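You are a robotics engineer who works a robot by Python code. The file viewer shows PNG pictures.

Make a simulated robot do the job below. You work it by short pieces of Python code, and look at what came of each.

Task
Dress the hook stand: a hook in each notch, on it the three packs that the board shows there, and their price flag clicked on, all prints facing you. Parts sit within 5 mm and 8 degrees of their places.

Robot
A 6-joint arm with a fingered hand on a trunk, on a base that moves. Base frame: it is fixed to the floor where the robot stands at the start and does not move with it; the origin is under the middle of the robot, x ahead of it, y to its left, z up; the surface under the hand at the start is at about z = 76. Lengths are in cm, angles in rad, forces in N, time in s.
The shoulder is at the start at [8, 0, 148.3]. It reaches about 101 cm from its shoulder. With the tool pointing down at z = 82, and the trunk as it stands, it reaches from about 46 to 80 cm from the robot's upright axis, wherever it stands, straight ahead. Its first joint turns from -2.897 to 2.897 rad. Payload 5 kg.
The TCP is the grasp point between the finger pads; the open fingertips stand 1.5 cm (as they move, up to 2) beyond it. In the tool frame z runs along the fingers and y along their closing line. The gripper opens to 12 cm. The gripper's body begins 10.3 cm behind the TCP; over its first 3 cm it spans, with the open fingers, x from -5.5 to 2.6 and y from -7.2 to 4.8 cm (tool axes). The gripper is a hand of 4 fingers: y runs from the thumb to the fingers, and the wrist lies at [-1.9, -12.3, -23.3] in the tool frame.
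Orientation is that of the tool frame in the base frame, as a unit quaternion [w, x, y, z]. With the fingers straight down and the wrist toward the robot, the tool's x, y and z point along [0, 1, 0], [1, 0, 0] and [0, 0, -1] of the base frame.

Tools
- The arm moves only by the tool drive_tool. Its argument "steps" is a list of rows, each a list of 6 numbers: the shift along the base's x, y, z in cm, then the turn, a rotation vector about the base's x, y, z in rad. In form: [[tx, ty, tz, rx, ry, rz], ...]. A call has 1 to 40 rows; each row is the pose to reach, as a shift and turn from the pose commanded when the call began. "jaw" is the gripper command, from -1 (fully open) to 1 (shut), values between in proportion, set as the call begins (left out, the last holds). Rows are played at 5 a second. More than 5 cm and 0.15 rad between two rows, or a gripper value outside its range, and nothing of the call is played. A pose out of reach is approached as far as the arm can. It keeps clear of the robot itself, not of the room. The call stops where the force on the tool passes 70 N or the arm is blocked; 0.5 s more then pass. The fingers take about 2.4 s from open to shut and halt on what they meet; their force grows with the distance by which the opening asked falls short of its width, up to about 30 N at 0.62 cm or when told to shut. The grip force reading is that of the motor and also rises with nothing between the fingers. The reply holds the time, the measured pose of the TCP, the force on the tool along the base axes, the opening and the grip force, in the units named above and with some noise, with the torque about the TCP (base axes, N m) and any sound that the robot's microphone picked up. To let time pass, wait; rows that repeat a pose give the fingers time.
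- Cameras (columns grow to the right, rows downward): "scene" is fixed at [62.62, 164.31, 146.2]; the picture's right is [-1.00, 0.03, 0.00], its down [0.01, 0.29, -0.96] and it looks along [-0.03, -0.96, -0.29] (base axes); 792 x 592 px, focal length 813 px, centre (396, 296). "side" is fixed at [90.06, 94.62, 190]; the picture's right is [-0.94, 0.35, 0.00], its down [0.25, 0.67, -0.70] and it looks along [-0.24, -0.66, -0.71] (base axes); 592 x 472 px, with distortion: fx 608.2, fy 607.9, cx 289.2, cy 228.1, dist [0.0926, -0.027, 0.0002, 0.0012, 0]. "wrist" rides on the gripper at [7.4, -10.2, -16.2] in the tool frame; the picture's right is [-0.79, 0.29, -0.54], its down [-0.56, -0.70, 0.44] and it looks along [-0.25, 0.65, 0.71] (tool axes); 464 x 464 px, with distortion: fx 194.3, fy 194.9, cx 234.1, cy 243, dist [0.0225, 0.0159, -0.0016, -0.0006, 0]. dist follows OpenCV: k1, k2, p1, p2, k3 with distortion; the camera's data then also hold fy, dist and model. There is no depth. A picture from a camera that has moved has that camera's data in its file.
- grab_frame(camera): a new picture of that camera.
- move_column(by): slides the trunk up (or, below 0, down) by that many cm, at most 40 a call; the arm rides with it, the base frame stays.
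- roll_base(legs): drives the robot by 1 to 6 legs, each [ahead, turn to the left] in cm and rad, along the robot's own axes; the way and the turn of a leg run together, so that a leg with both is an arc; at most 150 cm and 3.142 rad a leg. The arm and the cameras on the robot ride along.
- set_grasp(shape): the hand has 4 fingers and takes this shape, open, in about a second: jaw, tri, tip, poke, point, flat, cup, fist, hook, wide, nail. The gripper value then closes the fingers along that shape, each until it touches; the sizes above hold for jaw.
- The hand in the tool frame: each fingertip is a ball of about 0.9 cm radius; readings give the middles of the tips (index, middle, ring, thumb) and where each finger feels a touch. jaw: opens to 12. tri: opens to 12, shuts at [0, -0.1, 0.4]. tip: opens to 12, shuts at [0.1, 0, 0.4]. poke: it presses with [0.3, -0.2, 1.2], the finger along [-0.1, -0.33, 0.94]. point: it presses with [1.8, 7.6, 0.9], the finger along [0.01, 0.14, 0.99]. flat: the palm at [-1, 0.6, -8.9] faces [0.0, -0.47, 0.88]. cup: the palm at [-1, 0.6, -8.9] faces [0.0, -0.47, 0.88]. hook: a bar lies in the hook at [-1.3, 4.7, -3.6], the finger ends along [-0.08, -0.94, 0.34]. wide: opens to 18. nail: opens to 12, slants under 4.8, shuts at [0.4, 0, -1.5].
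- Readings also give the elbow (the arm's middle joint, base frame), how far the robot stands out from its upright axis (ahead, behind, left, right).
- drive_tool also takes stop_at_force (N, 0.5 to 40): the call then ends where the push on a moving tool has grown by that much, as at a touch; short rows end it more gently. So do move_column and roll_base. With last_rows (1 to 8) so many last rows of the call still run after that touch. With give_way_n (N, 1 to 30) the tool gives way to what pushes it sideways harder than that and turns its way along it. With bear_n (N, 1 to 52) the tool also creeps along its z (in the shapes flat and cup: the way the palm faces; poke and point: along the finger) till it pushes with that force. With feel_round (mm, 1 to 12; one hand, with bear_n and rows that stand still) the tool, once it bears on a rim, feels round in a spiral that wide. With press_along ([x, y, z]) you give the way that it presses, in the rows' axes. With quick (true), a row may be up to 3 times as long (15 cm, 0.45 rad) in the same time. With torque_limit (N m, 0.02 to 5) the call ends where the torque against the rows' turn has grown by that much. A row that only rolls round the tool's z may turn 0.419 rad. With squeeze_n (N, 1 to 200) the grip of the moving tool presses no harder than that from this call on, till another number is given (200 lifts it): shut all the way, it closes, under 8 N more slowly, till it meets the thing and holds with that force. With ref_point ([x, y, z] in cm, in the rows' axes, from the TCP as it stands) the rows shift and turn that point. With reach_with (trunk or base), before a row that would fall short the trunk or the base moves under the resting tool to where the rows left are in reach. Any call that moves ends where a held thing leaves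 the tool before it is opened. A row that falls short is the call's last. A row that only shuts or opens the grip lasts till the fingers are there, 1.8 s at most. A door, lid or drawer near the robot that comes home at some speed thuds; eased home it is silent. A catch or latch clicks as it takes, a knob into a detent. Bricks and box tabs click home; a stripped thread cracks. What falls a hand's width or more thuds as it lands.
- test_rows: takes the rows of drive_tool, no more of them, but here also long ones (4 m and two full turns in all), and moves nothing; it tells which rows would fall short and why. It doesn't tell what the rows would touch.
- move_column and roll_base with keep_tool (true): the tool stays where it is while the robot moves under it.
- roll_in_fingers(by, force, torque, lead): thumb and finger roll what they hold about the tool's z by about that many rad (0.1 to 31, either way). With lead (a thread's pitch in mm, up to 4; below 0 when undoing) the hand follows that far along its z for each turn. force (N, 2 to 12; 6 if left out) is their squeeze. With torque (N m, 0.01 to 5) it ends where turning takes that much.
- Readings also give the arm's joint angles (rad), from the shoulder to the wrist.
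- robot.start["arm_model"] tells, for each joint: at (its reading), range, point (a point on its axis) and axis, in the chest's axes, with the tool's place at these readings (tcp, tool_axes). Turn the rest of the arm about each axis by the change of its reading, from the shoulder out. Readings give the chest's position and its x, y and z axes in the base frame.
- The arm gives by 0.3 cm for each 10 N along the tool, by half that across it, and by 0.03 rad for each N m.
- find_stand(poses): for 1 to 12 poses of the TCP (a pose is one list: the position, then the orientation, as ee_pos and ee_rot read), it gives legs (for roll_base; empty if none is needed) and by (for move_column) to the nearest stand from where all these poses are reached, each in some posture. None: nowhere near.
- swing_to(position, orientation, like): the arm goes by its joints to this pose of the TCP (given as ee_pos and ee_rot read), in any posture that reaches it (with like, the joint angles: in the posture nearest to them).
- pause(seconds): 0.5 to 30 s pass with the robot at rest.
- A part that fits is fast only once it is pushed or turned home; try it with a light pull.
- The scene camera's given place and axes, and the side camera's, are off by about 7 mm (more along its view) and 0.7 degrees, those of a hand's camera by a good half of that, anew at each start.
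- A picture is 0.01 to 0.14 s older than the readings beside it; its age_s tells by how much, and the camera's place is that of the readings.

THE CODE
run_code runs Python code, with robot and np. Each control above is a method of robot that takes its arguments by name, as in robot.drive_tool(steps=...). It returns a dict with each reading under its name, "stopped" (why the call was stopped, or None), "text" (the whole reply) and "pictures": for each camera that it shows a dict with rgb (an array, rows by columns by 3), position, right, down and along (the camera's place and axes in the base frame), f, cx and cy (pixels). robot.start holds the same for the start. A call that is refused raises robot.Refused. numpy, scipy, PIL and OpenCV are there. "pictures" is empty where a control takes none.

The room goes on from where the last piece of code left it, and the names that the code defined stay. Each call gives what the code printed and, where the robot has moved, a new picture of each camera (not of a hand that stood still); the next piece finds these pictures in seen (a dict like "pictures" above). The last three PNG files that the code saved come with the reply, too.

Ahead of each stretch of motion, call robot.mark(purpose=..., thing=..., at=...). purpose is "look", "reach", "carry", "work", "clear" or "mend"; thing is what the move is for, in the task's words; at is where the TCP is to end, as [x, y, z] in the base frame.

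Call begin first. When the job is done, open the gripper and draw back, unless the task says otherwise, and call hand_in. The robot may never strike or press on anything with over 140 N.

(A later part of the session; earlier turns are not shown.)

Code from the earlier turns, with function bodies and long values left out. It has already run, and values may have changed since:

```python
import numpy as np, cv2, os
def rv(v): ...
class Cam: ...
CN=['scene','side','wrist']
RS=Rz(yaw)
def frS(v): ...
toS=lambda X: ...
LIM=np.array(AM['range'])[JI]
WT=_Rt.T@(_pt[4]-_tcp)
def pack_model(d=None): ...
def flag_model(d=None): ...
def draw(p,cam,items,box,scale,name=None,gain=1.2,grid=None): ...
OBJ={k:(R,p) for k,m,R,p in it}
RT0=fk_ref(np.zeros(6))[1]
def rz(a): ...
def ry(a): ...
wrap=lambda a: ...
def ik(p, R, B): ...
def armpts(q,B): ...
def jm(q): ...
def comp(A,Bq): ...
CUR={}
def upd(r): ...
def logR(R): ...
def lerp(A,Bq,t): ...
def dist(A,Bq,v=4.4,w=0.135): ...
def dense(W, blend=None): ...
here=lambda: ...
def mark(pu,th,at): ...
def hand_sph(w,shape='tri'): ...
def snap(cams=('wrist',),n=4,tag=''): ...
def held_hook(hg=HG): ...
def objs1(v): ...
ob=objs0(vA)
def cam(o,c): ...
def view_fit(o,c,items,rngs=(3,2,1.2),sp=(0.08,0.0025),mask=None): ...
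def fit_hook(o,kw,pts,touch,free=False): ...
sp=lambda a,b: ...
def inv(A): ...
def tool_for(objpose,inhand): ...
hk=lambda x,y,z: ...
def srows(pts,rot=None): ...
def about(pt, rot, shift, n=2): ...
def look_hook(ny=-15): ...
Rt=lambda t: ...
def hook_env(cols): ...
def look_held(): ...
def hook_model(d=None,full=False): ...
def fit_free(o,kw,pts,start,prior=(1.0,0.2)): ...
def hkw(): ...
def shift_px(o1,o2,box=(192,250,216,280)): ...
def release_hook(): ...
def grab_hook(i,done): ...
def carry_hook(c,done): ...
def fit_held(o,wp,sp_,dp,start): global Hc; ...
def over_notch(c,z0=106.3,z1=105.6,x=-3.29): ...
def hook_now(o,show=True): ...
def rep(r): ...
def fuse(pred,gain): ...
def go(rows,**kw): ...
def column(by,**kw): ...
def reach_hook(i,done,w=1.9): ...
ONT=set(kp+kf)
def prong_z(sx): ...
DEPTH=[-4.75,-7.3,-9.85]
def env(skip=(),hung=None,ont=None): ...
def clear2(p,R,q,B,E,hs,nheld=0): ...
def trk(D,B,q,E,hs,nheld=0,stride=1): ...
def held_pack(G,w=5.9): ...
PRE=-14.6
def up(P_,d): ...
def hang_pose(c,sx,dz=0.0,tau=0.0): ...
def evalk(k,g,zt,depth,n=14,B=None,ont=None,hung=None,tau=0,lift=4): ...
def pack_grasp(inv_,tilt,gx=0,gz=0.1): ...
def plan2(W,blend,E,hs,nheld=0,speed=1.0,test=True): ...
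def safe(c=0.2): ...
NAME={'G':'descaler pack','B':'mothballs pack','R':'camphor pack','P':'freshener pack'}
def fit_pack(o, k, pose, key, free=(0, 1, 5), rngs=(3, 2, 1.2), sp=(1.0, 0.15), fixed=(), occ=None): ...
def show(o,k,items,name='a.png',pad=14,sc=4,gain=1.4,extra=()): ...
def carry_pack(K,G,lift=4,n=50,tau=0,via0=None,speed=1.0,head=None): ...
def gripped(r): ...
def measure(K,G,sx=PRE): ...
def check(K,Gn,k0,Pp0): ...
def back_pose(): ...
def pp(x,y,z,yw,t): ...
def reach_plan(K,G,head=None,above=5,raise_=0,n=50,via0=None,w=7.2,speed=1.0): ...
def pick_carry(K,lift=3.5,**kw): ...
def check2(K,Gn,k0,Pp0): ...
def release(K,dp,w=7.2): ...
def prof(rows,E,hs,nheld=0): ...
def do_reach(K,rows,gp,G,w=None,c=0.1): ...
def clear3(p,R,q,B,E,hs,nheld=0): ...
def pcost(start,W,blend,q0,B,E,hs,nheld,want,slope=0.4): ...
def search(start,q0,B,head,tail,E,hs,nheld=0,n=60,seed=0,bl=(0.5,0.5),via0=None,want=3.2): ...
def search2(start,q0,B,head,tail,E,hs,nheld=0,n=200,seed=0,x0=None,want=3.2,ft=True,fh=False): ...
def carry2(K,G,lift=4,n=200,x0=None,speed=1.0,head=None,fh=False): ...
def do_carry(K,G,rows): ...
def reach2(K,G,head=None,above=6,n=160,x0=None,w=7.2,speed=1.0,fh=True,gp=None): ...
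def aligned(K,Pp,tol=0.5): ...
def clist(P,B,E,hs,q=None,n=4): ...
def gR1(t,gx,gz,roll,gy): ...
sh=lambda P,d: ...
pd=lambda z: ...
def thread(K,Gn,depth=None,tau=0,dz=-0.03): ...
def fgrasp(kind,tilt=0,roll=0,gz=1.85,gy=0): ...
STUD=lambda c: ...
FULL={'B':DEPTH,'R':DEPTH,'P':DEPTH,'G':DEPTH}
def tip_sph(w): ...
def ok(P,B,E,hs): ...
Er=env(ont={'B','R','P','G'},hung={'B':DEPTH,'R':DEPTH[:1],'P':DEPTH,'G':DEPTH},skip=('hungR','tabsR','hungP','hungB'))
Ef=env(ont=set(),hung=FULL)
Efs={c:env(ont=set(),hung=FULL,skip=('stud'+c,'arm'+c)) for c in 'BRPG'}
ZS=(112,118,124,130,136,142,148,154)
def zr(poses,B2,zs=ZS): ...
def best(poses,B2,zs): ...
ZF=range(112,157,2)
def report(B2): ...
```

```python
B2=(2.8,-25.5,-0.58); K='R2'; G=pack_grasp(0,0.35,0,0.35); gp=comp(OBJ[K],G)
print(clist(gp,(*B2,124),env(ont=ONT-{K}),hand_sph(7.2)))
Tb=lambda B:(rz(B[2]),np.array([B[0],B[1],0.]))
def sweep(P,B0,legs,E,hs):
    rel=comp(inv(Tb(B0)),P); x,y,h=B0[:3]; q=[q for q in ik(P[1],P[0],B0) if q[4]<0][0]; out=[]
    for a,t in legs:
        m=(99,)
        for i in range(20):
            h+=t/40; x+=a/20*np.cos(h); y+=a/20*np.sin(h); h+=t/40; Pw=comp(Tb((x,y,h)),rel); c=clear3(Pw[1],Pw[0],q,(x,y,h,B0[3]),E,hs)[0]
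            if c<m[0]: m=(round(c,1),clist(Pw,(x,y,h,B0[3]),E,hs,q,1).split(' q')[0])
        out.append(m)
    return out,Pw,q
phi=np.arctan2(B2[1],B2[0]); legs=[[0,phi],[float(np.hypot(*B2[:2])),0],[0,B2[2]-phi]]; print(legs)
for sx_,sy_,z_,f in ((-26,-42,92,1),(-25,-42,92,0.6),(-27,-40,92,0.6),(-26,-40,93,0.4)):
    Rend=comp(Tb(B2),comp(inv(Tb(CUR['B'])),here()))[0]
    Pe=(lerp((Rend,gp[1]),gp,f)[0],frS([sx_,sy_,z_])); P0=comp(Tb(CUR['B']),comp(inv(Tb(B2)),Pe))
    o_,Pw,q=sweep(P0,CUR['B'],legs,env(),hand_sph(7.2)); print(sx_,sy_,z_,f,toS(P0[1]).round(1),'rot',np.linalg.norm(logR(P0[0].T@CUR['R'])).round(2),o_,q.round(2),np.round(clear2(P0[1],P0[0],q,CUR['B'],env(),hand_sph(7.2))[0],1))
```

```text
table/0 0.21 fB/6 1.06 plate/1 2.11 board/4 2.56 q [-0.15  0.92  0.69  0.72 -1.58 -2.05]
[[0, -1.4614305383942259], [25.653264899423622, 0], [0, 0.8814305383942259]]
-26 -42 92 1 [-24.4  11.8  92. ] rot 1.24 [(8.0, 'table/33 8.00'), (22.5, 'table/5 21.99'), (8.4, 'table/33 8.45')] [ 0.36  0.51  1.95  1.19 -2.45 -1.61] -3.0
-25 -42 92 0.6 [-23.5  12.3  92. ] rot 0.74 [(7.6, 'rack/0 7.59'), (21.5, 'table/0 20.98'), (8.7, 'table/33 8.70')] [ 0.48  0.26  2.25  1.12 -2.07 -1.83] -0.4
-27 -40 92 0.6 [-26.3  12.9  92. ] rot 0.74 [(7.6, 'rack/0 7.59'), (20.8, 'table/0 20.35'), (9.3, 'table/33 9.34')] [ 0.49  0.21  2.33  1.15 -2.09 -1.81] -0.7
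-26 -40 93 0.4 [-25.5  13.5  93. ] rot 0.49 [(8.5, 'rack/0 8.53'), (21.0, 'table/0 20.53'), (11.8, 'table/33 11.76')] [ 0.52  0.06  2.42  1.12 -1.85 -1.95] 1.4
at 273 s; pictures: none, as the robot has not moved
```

```python
for d,pt in (([-11,0,3],0.15),([-12,0,4],0.2),([-12,-2,4],0.2)):
    P0=(RS@ry(pt)@RS.T@CUR['R'],CUR['p']+RS@np.array(d,float))
    o_,Pw,q=sweep(P0,CUR['B'],legs,env(),hand_sph(7.2)); print(toS(P0[1]).round(1),o_,q.round(2),clear2(P0[1],P0[0],q,CUR['B'],env(),hand_sph(7.2)),'end',toS(Pw[1]).round(1))
P0=(RS@ry(0.2)@RS.T@CUR['R'],CUR['p']+RS@np.array([-12,0,4.]))
rows=plan2([sh(here(),[-6,0,0]),P0],[0.5],env(),hand_sph(7.2)); prof(rows,env(),hand_sph(7.2))
o_,Pw,q=sweep(P0,CUR['B'],legs,env(),hand_sph(7.2)); B3=(*B2,CUR['B'][3])
W,bl=search2(Pw,q,B3,[],[sh(gp,[-1,-3,6]),gp],env(),hand_sph(7.2),n=120,ft=True); t=trk(dense([Pw]+W,bl),B3,q,env(),hand_sph(7.2),stride=3); print(t)
hs,nhd=held_pack(G); E=env(ont=ONT-{K}); qg=t['q']
W,bl=search2(gp,qg,B3,[sh(gp,[0,-1.5,5])],[comp(hang_pose('R',PRE-3.2,0),G),comp(hang_pose('R',PRE,0),G)],E,hs,nhd,n=260,fh=True,x0=[-18,-14,0,0,0,0]); print(trk(dense([gp]+W,bl),B3,qg,E,hs,nhd,stride=3))
```

```text
[-21.3  15.2  95.3] [(7.3, 'studR/5 7.30'), (19.8, 'table/33 19.75'), (13.5, 'table/34 13.46')] [ 0.4  -0.12  2.44  1.   -1.32 -2.07] (4.5152586328865905, 'self') end [-21.6 -40.9  95.3]
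[-22.3  15.2  96.3] [(7.5, 'studR/5 7.52'), (20.0, 'table/33 19.96'), (13.7, 'table/34 13.67')] [ 0.41 -0.09  2.49  0.97 -1.41 -1.97] (3.9038315096236342, 'self') end [-22.4 -40.3  96.3]
[-22.3  13.2  96.3] [(7.7, 'studR/5 7.73'), (20.1, 'table/33 20.14'), (13.8, 'table/34 13.83')] [ 0.48 -0.07  2.48  1.03 -1.45 -1.99] (3.8109993633081203, 'self') end [-23.5 -42.   96.3]
7 rows {'joint': (0.072, 2, 0.94), 'clear': (0.55, 'hungB/15', 0.0), 'mid': 1.5, 'sing': 1.06, 'q': array([ 0.41, -0.09,  2.49,  0.97, -1.41, -1.97]), 'score': 0.48}
[-11  15  92] 0.5 hungB/15 | [-13  15  92] 1.3 hungB/15 | [-16  15  93] 3.9 hungB/15 | [-19  15  94] 5.1 self | [-21  15  95] 4.6 self | [-22  15  96] 4.2 self | [-22  15  96] 3.9 self
cost 0.02 [ 4.34 -3.87 -5.32 -0.05  0.13 -0.13 -0.03  0.42  0.26  0.11 -0.07 -0.11  0.    0.    0.    0.    0.    0.  ]
{'ok': True, 'joint': (0.072, 2, 0.0), 'clear': (0.54, 'R2/0', 0.97), 'mid': 1.2, 'sing': 1.41, 'L': 1.82, 'q': array([-0.15,  0.92,  0.7 ,  0.72, -1.58, -2.05]), 'score': 0.48}
cost 0.06 [-18.87 -17.12  -0.76   0.25   0.04   0.03  -4.39  -2.3   -1.43   0.15  -0.07  -0.16  -0.99  -1.27  -0.13   0.22  -0.06   0.18]
{'ok': False, 'joint': (-0.84, 5, 0.99), 'clear': (1.3, 'studR/42', 0.99), 'mid': 1.7, 'sing': 1.58, 'L': 3.62, 'q': array([-1.44,  0.23,  1.85, -1.36, -1.76, -3.84]), 'score': -5.6}
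at 273 s; pictures: scene, wrist, side
```

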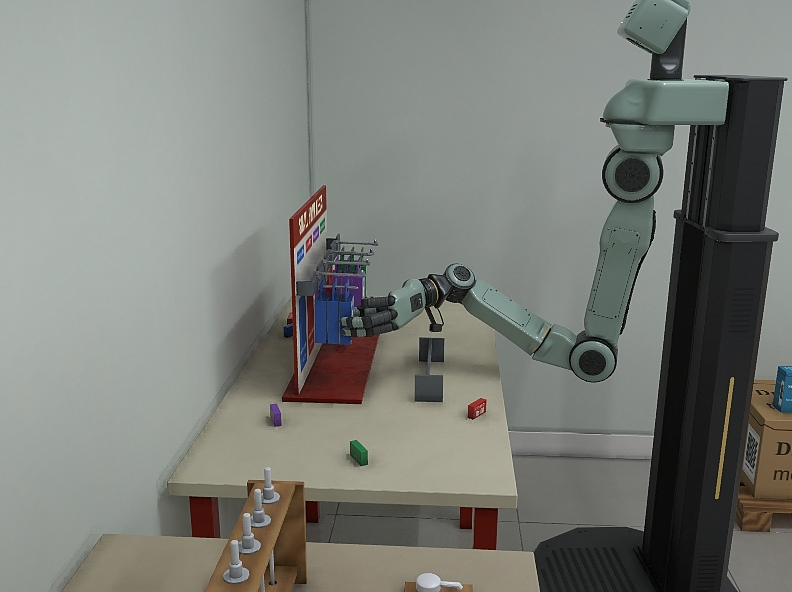

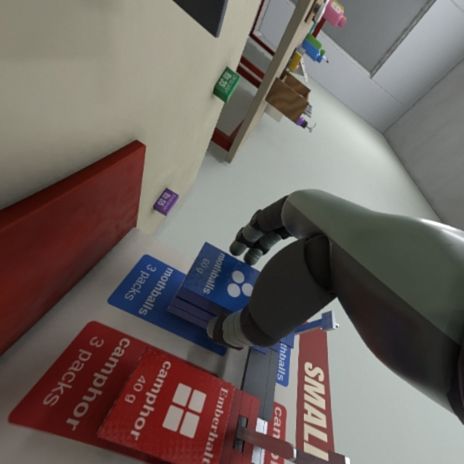

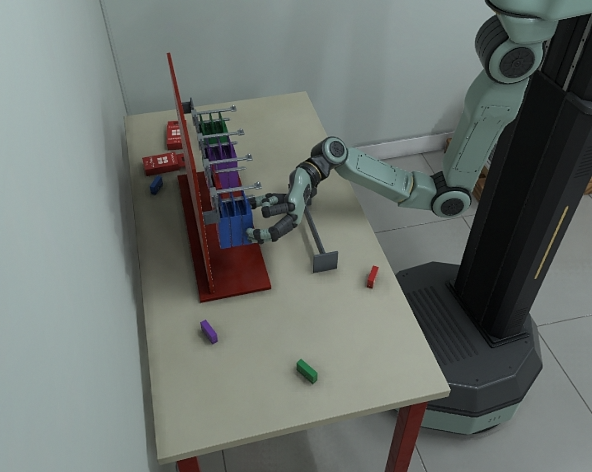

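```python
def fk(q,B):
    R=rz(B[2])@rz(-q[0])@ry(-(q[1]+q[2]))@rz(-q[3])@ry(-q[4])@rz(-q[5])@RT0; return R,armpts(q,B)[3]-R@WT
P_=fk(CUR['q'],CUR['B']); print(P_[1]-CUR['p'],logR(P_[0].T@CUR['R']))
def qof(P,B):
    so=[q for q in ik(P[1],P[0],B) if q[4]<0]; return so[0] if so else None
def pcost(start,W,blend,q0,B,E,hs,nheld,want,slope=0.4):
    D=dense([start]+W,blend); D=D[::3]+[D[-1]]; q=q0.copy(); cl=[]; Lq=0
    s=np.r_[0,np.cumsum([np.linalg.norm(D[i][1]-D[i+1][1]) for i in range(len(D)-1)])]
    for R,p in D:
        so=ik(p,R,B)
        if not so: return 99+0.0
        qn=min([q+wrap(s_-q) for s_ in so],key=lambda s_:abs(s_-q).sum()); Lq+=max(0,abs(qn-q).max()-0.11); q=qn
        m=jm(q); m[2]=min(m[2],q[2]-0.3); c,cs=clear3(p,R,q,B,E,hs,nheld); cl.append((c,cs,m.min(),abs(q[4])))
    cl=np.array(cl); req=np.minimum(want,np.minimum(cl[0,0]-0.1+slope*np.maximum(s-1.5,0),cl[-1,0]-0.1+slope*np.maximum(s[-1]-s-1.5,0)))
    v=np.maximum(req-cl[:,0],0); Ls=sum(dist(D[j],D[j+1]) for j in range(len(D)-1))
    return v.max()*0.6+v.sum()*0.03+max(0,max(0.3,min(1.2,cl[0,1],cl[-1,1]))-cl[:,1].min())*0.6+max(0,max(0.04,min(0.15,cl[0,2],cl[-1,2]))-cl[:,2].min())*8+max(0,min(0.4,cl[0,3],cl[-1,3])-cl[:,3].min())*4+0.03*Ls+0.1*Lq
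def search2(start,q0,B,head,tail,E,hs,nheld=0,n=200,seed=0,x0=None,want=3.2,ft=True,fh=False,jmid=False):
    rs=np.random.RandomState(seed); A=head[-1] if head else start; Z=tail[0]; x=np.zeros(18)
    if x0 is not None: x[:len(x0)]=x0
    sg=np.r_[[5,5,5,.25,.25,.25],np.array([1,1,1,.1,.1,.1])*ft,np.array([1,1,1,.1,.1,.1])*fh]; m=lerp(A,Z,0.5); mv=lambda P,y:(rv(y[3:])@P[0],P[1]+RS@y[:3])
    if jmid: m=(fk((qof(A,B)+qof(Z,B))/2,B)[0],m[1])
    blend=[0.5]*(len(head)+len(tail)); mk=lambda y:(head[:-1]+[mv(head[-1],y[12:])] if head else [])+[mv(m,y[:6]),mv(tail[0],y[6:12])]+tail[1:]
    f=lambda y:pcost(start,mk(y),blend,q0,B,E,hs,nheld,want)+0.006*np.linalg.norm(y/(sg+1e-9)); best=f(x)
    for i in range(n):
        y=x+sg*rs.randn(18)*(rs.rand(18)<0.45)*(1.0,0.5,0.25)[i%3]*(1.6 if best>50 else 1); c=f(y)
        if c<best:
            y2=y+(y-x); c2=f(y2); best,x=(c2,y2) if c2<c else (c,y)
    W=mk(x); D=dense([start]+W,blend); Ls=sum(dist(D[j],D[j+1]) for j in range(len(D)-1)); CUR['via']=x; CUR['cost']=best-0.03*Ls; print('cost',round(CUR['cost'],2),'rows %.0f'%Ls,x.round(2))
    return W,blend
W,bl=search2(gp,qg,B3,[sh(gp,[-3,-5,6])],[comp(hang_pose('R',PRE-3.2,0),G),comp(hang_pose('R',PRE,0),G)],E,hs,nhd,n=300,fh=True,x0=[-14,-16,2,0,0,0],jmid=True); print(trk(dense([gp]+W,bl),B3,qg,E,hs,nhd,stride=3)); XR2=CUR['via']
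```

```text
[ 0.062 -0.022  0.068] [-0.002  0.001  0.002]
cost 0.07 rows 28 [-16.2  -18.14  -5.38  -0.28  -0.82  -0.47  -0.77  -0.11   0.4    0.04   0.14   0.05   0.72   0.93   1.01  -0.1   -0.44  -0.45]
{'ok': True, 'joint': (0.159, 2, 0.69), 'clear': (1.3, 'studR/42', 0.99), 'mid': 1.4, 'sing': 0.94, 'L': 5.02, 'q': array([-1.44,  0.23,  1.85, -1.36, -1.76,  2.44]), 'score': 0.5644788769626963}
at 273 s; pictures: none, as the robot has not moved
```

```python
P0=(RS@ry(0.15)@RS.T@CUR['R'],CUR['p']+RS@np.array([-11,0,3.]))
rows=plan2([sh(here(),[-6,0,0]),P0],[0.5],env(),hand_sph(7.2)); safe()
r=go(rows); assert not r['stopped']
mark('reach',NAME['R'],gp[1]); r=upd(robot.roll_base(legs=[[float(a),float(b)] for a,b in legs])); rep(r)
print(r['robot x, y, heading'],CUR['B'],toS(CUR['p']),CUR['q'])
```

```text
7 rows {'joint': (0.122, 2, 0.94), 'clear': (0.55, 'hungB/15', 0.0), 'mid': 0.6, 'sing': 1.06, 'q': array([ 0.4 , -0.12,  2.44,  1.  , -1.32, -2.07]), 'score': 0.23517968725666177}
stop:  | time 274.8 ee_pos [55.2, 0.05, 95.21] force [0.4, 0.0, 1.0] grip_width 7.19 gripper_force 0.2 | z_trunk 123.95
stop:  | time 283.6 ee_pos [48.24, -56.23, 95.27] force [-0.1, 0.2, -0.3] grip_width 7.19 gripper_force 0.0 | z_trunk 123.86
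[2.34, -25.83, -0.598] (2.58, -25.42, -0.5943816599958784, 123.86) [-22.227 -41.537  95.27 ] [ 0.4   -0.117  2.442  0.995 -1.321 -2.065]
at 284 s; pictures: scene, wrist, side
```

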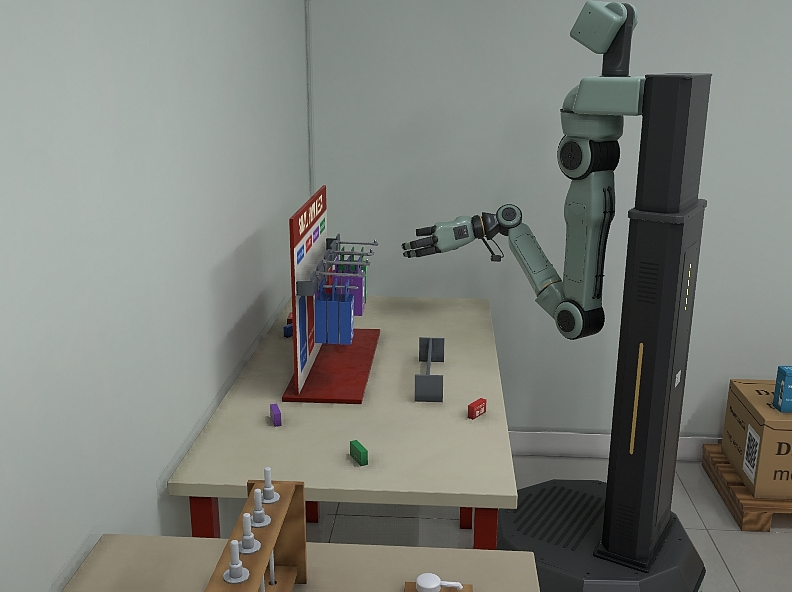

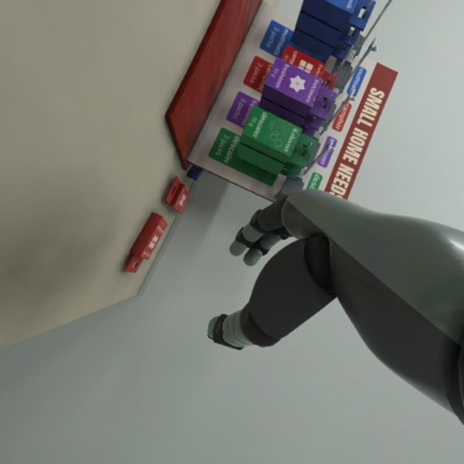

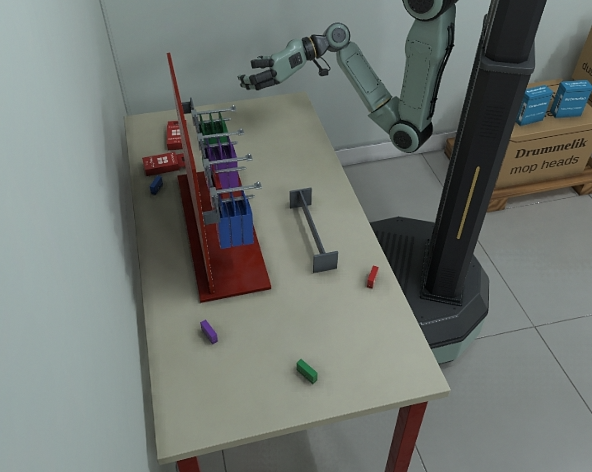

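```python
V=snap(CN,4,'stand2'); k=view_fit(V,'wrist',[ob['S'],(pack_model(),*OBJ['R2'],'R'),(pack_model(),*OBJ['R3'],'R')],rngs=(5,3,2,1.2),sp=(0.5,0.01))
k2=view_fit(V,'wrist',[ob['S'],(pack_model(),*OBJ['R2'],'R'),(pack_model(),*OBJ['R3'],'R')])
draw(V['wrist'],cam(V,'wrist'),[ob['S'][:3],(pack_model(),*OBJ['R2']),(pack_model(),*OBJ['R3']),(flag_model(),*OBJ['B'])],(100,0,400,300),3.2,'a.png',1.4)
E=env(); hs=hand_sph(7.0)
W,bl=search2(here(),CUR['q'],CUR['B'],[],[sh(gp,[-1,-3,6]),gp],E,hs,n=200,ft=True,x0=[4,-4,-4,0,0,0]); rows=plan2(W,bl,E,hs); prof(rows,E,hs)
```

```text
view [-0.069  0.081  0.133 -0.001  0.004  0.002] med 0.15 336
view [-0.032  0.076  0.028 -0.001  0.002  0.002] med 0.14 336
cost 0.02 rows 9 [ 5.74 -2.23 -2.   -0.03 -0.02  0.2  -0.13  0.72  0.44  0.07 -0.12 -0.02  0.    0.    0.    0.    0.    0.  ]
13 rows {'joint': (0.12, 2, 0.0), 'clear': (0.29, 'R2/0', 0.95), 'mid': 2.3, 'sing': 1.33, 'q': array([-0.16,  0.94,  0.67,  0.72, -1.57, -2.06]), 'score': 0.48333333333333334}
[-21 -41  95] 4.4 self | [-19 -41  94] 4.2 self | [-16 -41  93] 3.8 self | [-12 -40  91] 3.4 self | [ -8 -40  90] 3.1 self | [ -4 -39  88] 2.8 self | [ -1 -37  87] 2.6 self | [  2 -35  86] 2.4 self | [  5 -33  84] 2.3 self | [  6 -31  82] 2.4 R2/0 | [  7 -30  80] 0.5 R2/0 | [  7 -29  78] 0.5 R2/0 | [  7 -29  78] 0.5 R2/15
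at 284 s; pictures: scene, wrist, side, a.png
```

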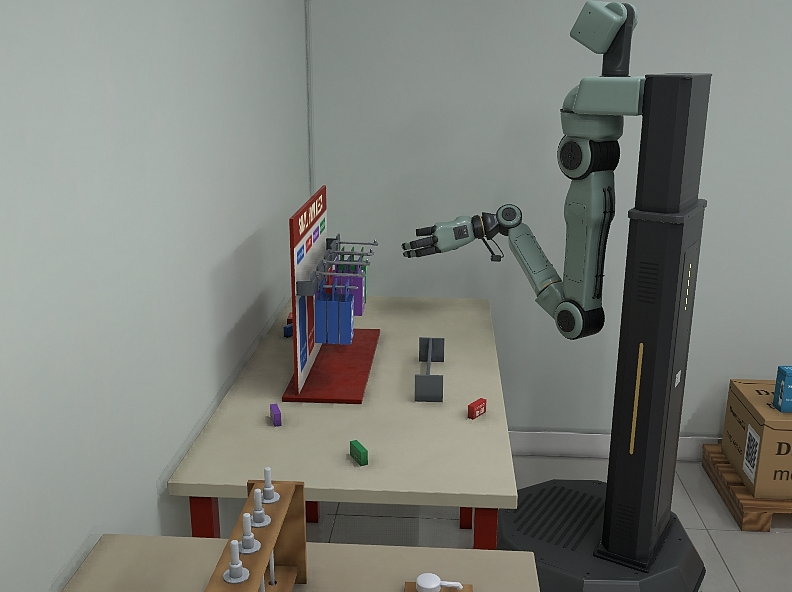

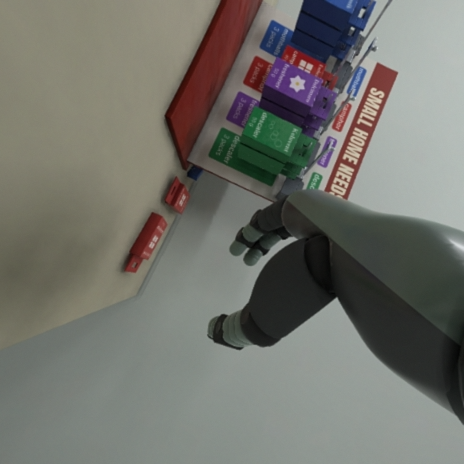

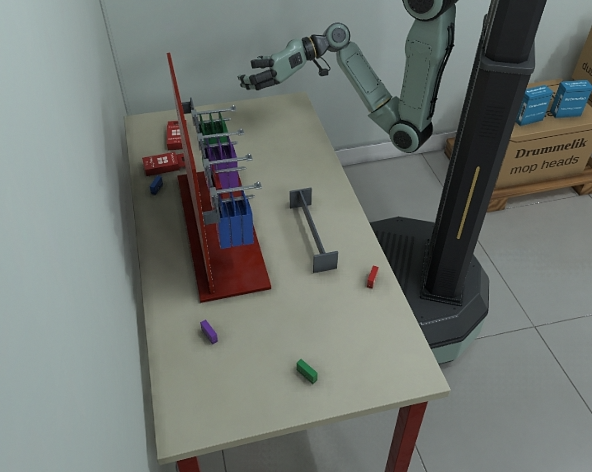

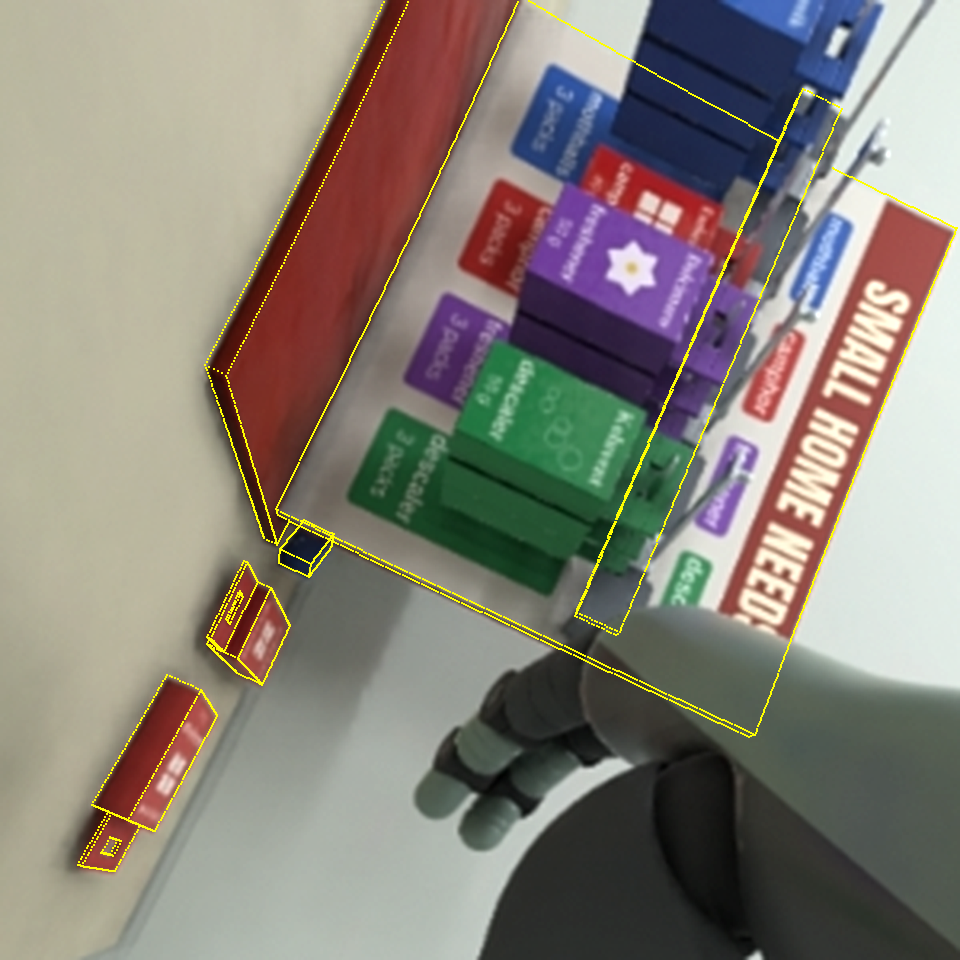

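```python
G=pack_grasp(0,0.33,0,0.47); gp=comp(OBJ[K],G); hs=hand_sph(7.1)
W,bl=search2(here(),CUR['q'],CUR['B'],[],[sh(gp,[-0.6,-0.5,6]),gp],E,hs,n=120,ft=False,x0=[5.7,-2.2,-2,0,0,0.2]); rows=plan2(W,bl,E,hs,speed=0.9); prof(rows,E,hs)
assert CUR['cost']<0.3
do_reach(K,rows,gp,G,c=0.3)
V=snap(CN,3,'at R2'); k=view_fit(V,'wrist',[ob['S']]); OBJ[K]=fit_pack(V,k,OBJ[K],K,fixed=('side',)); G=comp(inv(OBJ[K]),here()); print(G[1])
```

```text
cost 0.02 rows 9 [ 7.24 -2.29 -3.55  0.05  0.11  0.12  0.    0.    0.    0.    0.    0.    0.    0.    0.    0.    0.    0.  ]
14 rows {'joint': (0.12, 2, 0.0), 'clear': (0.58, 'R2/15', 0.98), 'mid': 1.6, 'sing': 1.33, 'q': array([-0.17,  0.96,  0.63,  0.71, -1.57, -2.05]), 'score': 0.6256438095900105}
[-21 -41  95] 4.4 self | [-19 -41  94] 4.1 self | [-16 -41  93] 3.5 self | [-13 -40  91] 3.0 self | [ -9 -39  90] 2.5 self | [ -6 -38  88] 2.1 self | [ -3 -37  87] 1.9 self | [  0 -36  86] 1.7 self | [  3 -34  85] 1.6 self | [  5 -32  84] 1.6 self | [  6 -30  82] 2.2 self | [  7 -29  80] 1.0 R2/0 | [  7 -29  79] 0.6 R2/15 | [  7 -29  78] 0.6 R2/15
stop:  | time 287.0 ee_pos [78.98, -46.64, 77.95] force [-0.5, -0.8, 0.6] grip_width 7.2 gripper_force 0.0 | z_trunk 123.86
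grasp error [-0.062 -0.09   0.003]
view [-0.062 -0.027  0.073 -0.002  0.001  0.003] med 0.1 265
fit R2 [-0.004  0.046  0.     0.     0.    -0.002] sd [0.011 0.025 0.005] n [131, 60] med 0.1
[ 0.078 -0.236  0.87 ]
at 287 s; pictures: scene, wrist, side
```

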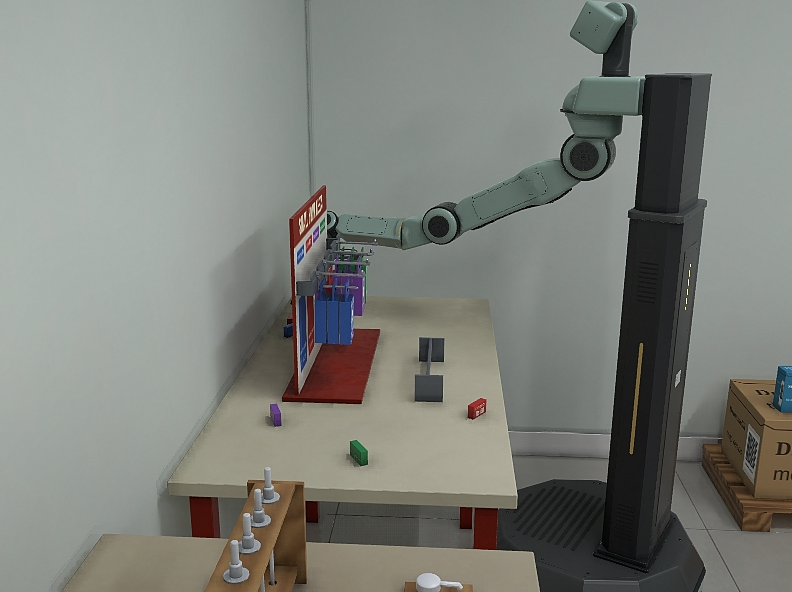

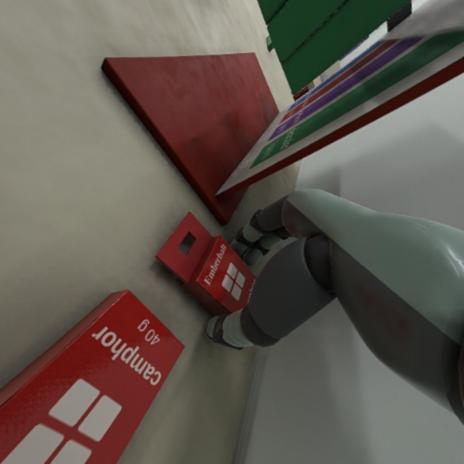

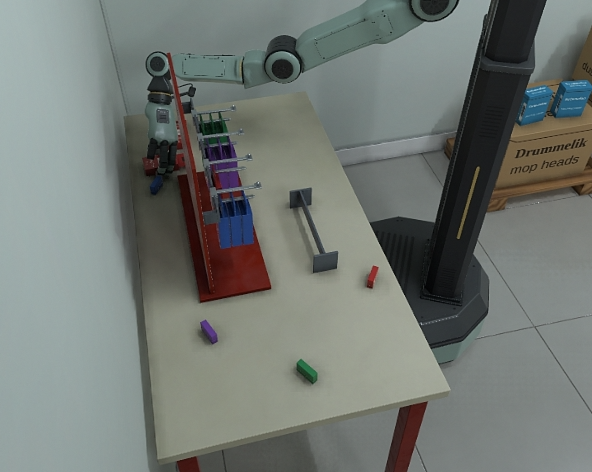

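```python
def prof(rows,E,hs,nheld=0):
    q=CUR['q']; out=[]
    for x in rows:
        x=np.array(x); R=rv(x[3:])@CUR['R']; p=CUR['p']+x[:3]; so=ik(p,R,CUR['B']); q=min([q+wrap(s_-q) for s_ in so],key=lambda s_:abs(s_-q).sum())
        c,cs=clear3(p,R,q,CUR['B'],E,hs,nheld); out.append('%s %s s%.1f'%(np.round(toS(p),0).astype(int),clist((R,p),CUR['B'],E,hs,q,1).split(' q')[0],cs))
    print(' | '.join(out))
hs,nhd=held_pack(G); E=env(ont=ONT-{K})
W,bl=search2(here(),CUR['q'],CUR['B'],[sh(here(),[-3,-5,6])],[comp(hang_pose('R',PRE-3.2,0),G),comp(hang_pose('R',PRE,0),G)],E,hs,nhd,n=320,fh=True,x0=XR2,jmid=True,seed=1)
rows=plan2(W,bl,E,hs,nhd); prof(rows,E,hs,nhd)
```

```text
cost 0.07 rows 28 [-14.91 -17.4   -5.04  -0.17  -0.85  -0.46  -0.67   0.18   0.2    0.04   0.18   0.06   1.14   0.77   0.36  -0.05  -0.35  -0.36]
32 rows {'joint': (0.15, 2, 0.67), 'clear': (1.3, 'studR/42', 0.99), 'mid': 1.9, 'sing': 1.01, 'q': array([-1.45,  0.23,  1.84, -1.37, -1.75,  2.46]), 'score': 0.7588924949934395}
   SHORT row 29, 30, 31, 32 (row 29: joint 5 at its end (1 is at the shoulder); short by 1.3 cm and 3.176 rad; another posture of the arm reaches the last pose; with reach_with the robot looks for a place from which the rows are in reach)
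[  7 -29  78] table/36 0.19 s3.3 | [  7 -30  79] table/36 0.85 s2.9 | [  7 -30  80] table/36 1.91 s2.6 | [  6 -31  82] R3/15 2.68 s2.5 | [  5 -32  83] R3/37 2.91 s2.4 | [  3 -32  83] R3/37 3.14 s2.5 | [  1 -32  83] R3/35 3.32 s2.7 | [  0 -33  84] R3/35 3.35 s3.0 | [ -2 -33  84] R3/35 3.88 s3.5 | [ -4 -33  84] table/43 4.11 s4.0 | [ -6 -33  84] table/43 4.29 s4.6 | [ -8 -33  84] table/43 4.51 s5.1 | [-10 -32  84] plate/43 4.40 s5.5 | [-12 -32  84] plate/43 4.46 s6.0 | [-13 -32  84] table/46 4.39 s5.7 | [-15 -31  84] table/46 4.16 s4.2 | [-16 -30  84] table/46 4.01 s3.0 | [-18 -28  84] table/46 3.95 s2.2 | [-19 -27  85] hungG/41 3.78 s1.9 | [-20 -25  85] hungG/41 3.36 s2.1 | [-20 -22  86] hungG/41 3.30 s2.7 | [-21 -20  86] hungG/41 3.69 s3.6 | [-21 -16  87] hungG/41 3.99 s4.8 | [-21 -13  88] hungG/41 4.26 s5.9 | [-20  -9  89] hungP/41 4.31 s6.7 | [-20  -5  90] rackR/47 3.88 s7.2 | [-19  -1  91] studP/41 4.01 s7.3 | [-19   2  92] studR/42 3.52 s7.1 | [-18   4  92] studR/42 2.64 s7.0 | [-17   5  92] studR/42 1.93 s7.0 | [-16   5  92] studR/42 1.46 s7.0 | [-15   5  92] studR/42 1.30 s7.0
at 287 s; pictures: scene, wrist, side
```

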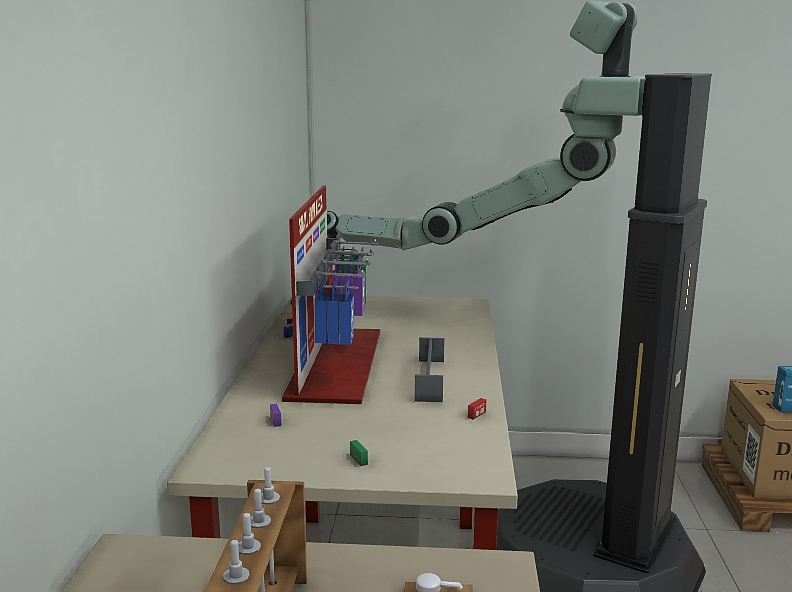

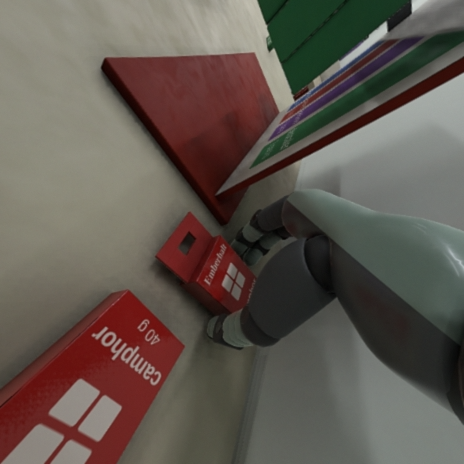

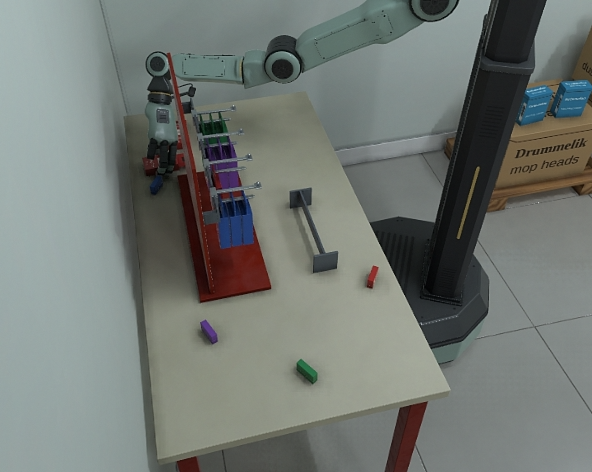

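```python
from scipy.spatial.transform import Rotation as Rot
def torows(Pn,ref=None):
    R,p=(CUR['R'],CUR['p']) if ref is None else ref; out=[]; last=np.zeros(3)
    for RR,pp in Pn:
        v=Rot.from_matrix(RR@R.T).as_rotvec(); a=np.linalg.norm(v)
        if a>1e-6:
            v2=v*(1-2*np.pi/a)
            if np.linalg.norm(v2-last)<np.linalg.norm(v-last): v=v2
        last=v; out.append([float(x) for x in np.r_[pp-p,v]])
    return out
rows=plan2(W,bl,E,hs,nhd); a=np.array(rows); print(np.linalg.norm(np.diff(a[:,3:],axis=0),axis=1).round(3),np.linalg.norm(a[:,3:],axis=1).round(2))
```

```text
32 rows {'joint': (0.15, 2, 0.67), 'clear': (1.3, 'studR/42', 0.99), 'mid': 1.9, 'sing': 1.01, 'q': array([-1.45,  0.23,  1.84, -1.37, -1.75,  2.46]), 'score': 0.7588924949934395}
[0.065 0.104 0.129 0.131 0.131 0.131 0.131 0.132 0.132 0.132 0.132 0.132 0.132 0.132 0.133 0.133 0.134 0.136 0.138 0.141 0.144 0.15  0.156 0.16  0.163 0.166
 0.167 0.142 0.114 0.075 0.032] [0.03 0.09 0.2  0.33 0.45 0.57 0.69 0.82 0.94 1.06 1.19 1.31 1.44 1.56 1.69 1.81 1.94 2.06 2.18 2.3  2.41 2.52 2.62 2.72 2.81 2.91 3.   3.08 3.15 3.17 3.18
 3.18]
at 287 s; pictures: scene, wrist, side
```

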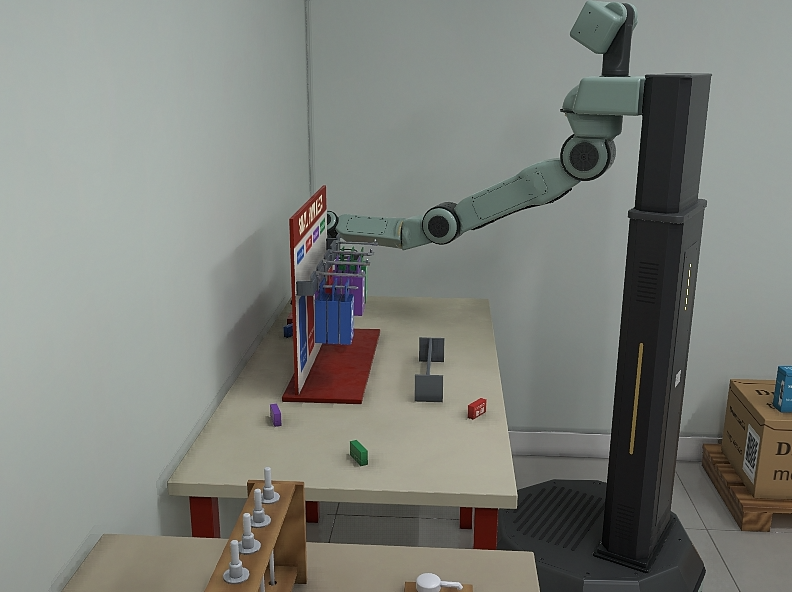

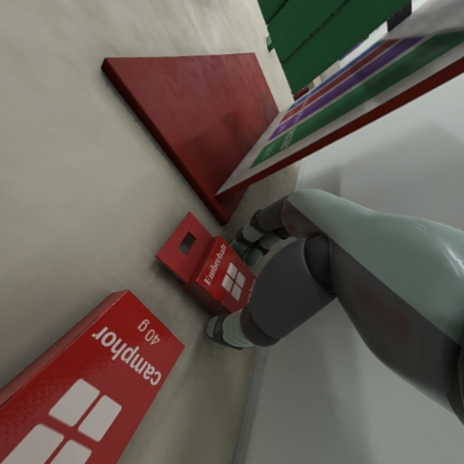

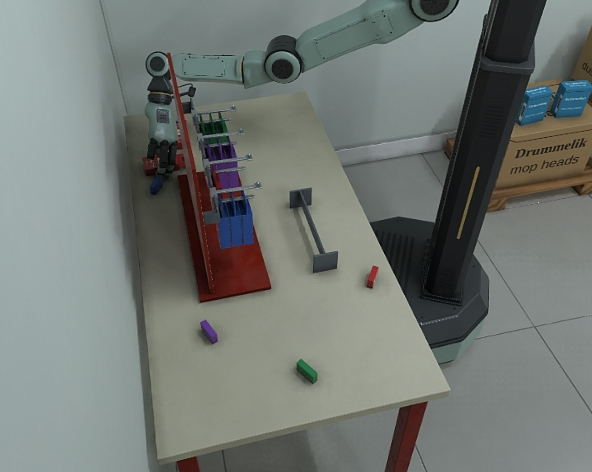

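```python
rows=plan2(W,bl,E,hs,nhd,speed=0.87); a=np.array(rows); print(np.linalg.norm(np.diff(a[:,3:],axis=0),axis=1).max())
V,k,Pp,Gn=do_carry(K,G,rows); print(aligned(K,Pp))
```

```text
35 rows {'joint': (0.15, 2, 0.67), 'clear': (1.3, 'studR/42', 0.99), 'mid': 1.9, 'sing': 1.01, 'q': array([-1.45,  0.23,  1.84, -1.37, -1.75,  2.46]), 'score': 0.7588924949934395}
0.15209249159468619
stop:  | time 288.3 ee_pos [78.94, -46.63, 77.98] force [-0.2, -0.3, 1.3] mean force [0.05, 0.11, 0.54] grip_width 5.34 gripper_force 12.2 touch [[1.33, 2.89, 0.87], [-1.11, 2.53, 0.5], None, [-0.09, -3.19, 0.35]] | z_trunk 123.86
stop:  | time 295.8 ee_pos [60.01, -10.95, 92.32] force [-0.1, 0.1, -0.6] grip_width 5.01 gripper_force 11.9 touch [[1.05, 2.58, 0.5], [-1.06, 2.67, 0.59], None, [0.09, -3.24, 0.41]] | z_trunk 123.86
view [-0.105  0.012 -0.018 -0.001  0.003  0.   ] med 0.16 122
fit R2 [-0.219 -0.018  0.085  0.02  -0.001 -0.007] sd [0.027 0.031 0.032 0.007 0.008 0.007] n [124, 36, 31] med 0.12
slot [-14.551   4.935  98.724] vs prong 5.02 98.95 turn [0.006 0.002 0.021]
True
at 296 s; pictures: scene, wrist, side, a.png
```

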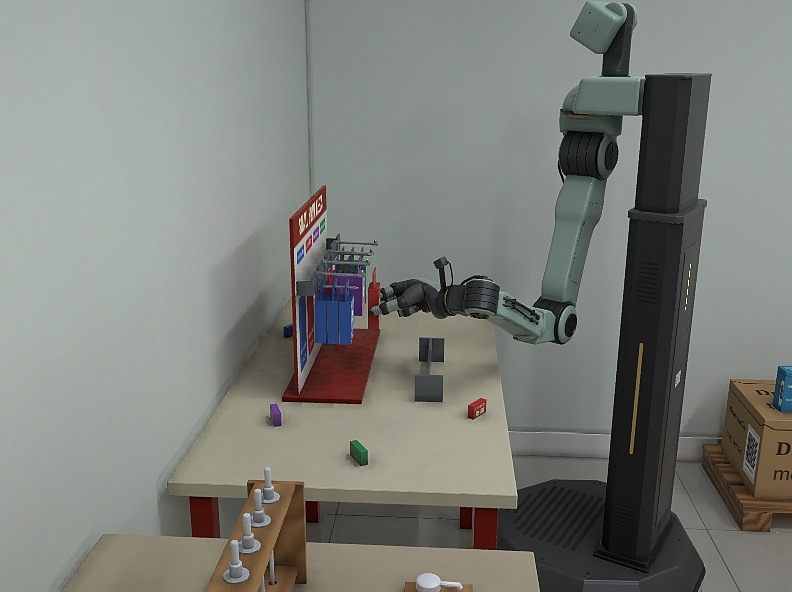

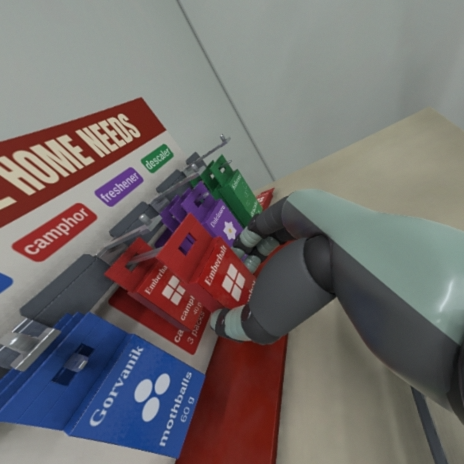

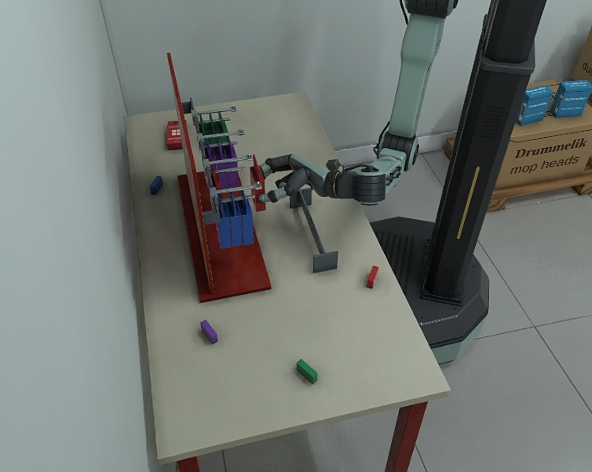

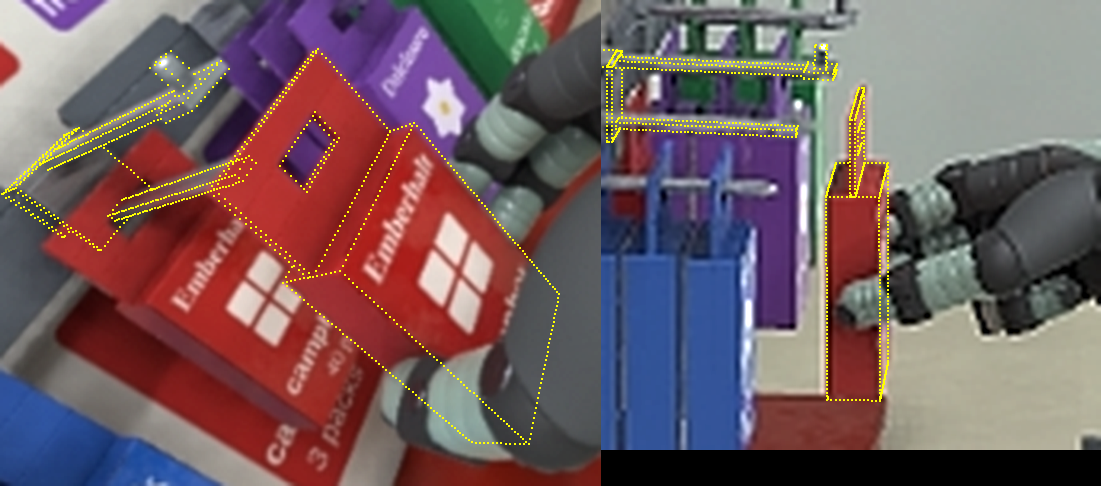

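```python
Gb=comp((np.eye(3),np.array([0,0.1,0])),Gn); print(toS(comp(hang_pose('R',-7.3),Gb)[1])-toS(comp(hang_pose('R',-7.3),Gn)[1]))
assert (toS(comp(hang_pose('R',-7.3),Gb)[1])-toS(comp(hang_pose('R',-7.3),Gn)[1]))[1]>0
r,dp=thread(K,Gb); s,P2=check2(K,Gn,k,Pp)
```

```text
[0.  0.1 0. ]
9 rows {'joint': (0.261, 4, 0.0), 'clear': (0.69, 'hungP/7', 0.95), 'mid': 0.7, 'sing': 1.65, 'q': array([-1.33,  0.35,  1.67, -1.33, -1.65,  2.49]), 'score': 0.2781804252921978}
stop:  | time 299.2 ee_pos [67.17, -11.66, 92.29] force [0.4, 0.5, -1.1] grip_width 5.01 gripper_force 11.6 touch [[1.14, 2.62, 0.5], [-1.05, 2.52, 0.5], None, [0.01, -3.21, 0.38]] | z_trunk 123.86
fit R2 [-0.073 -0.089 -0.12  -0.014 -0.007  0.003] sd [0.039 0.057 0.073 0.008 0.011 0.008] n [117, 10, 15] med 0.14
slot [-7.116  5.08  98.813] prong z 99.07 turn [ 0.002 -0.011 -0.016]
at 299 s; pictures: scene, wrist, side, a.png
```

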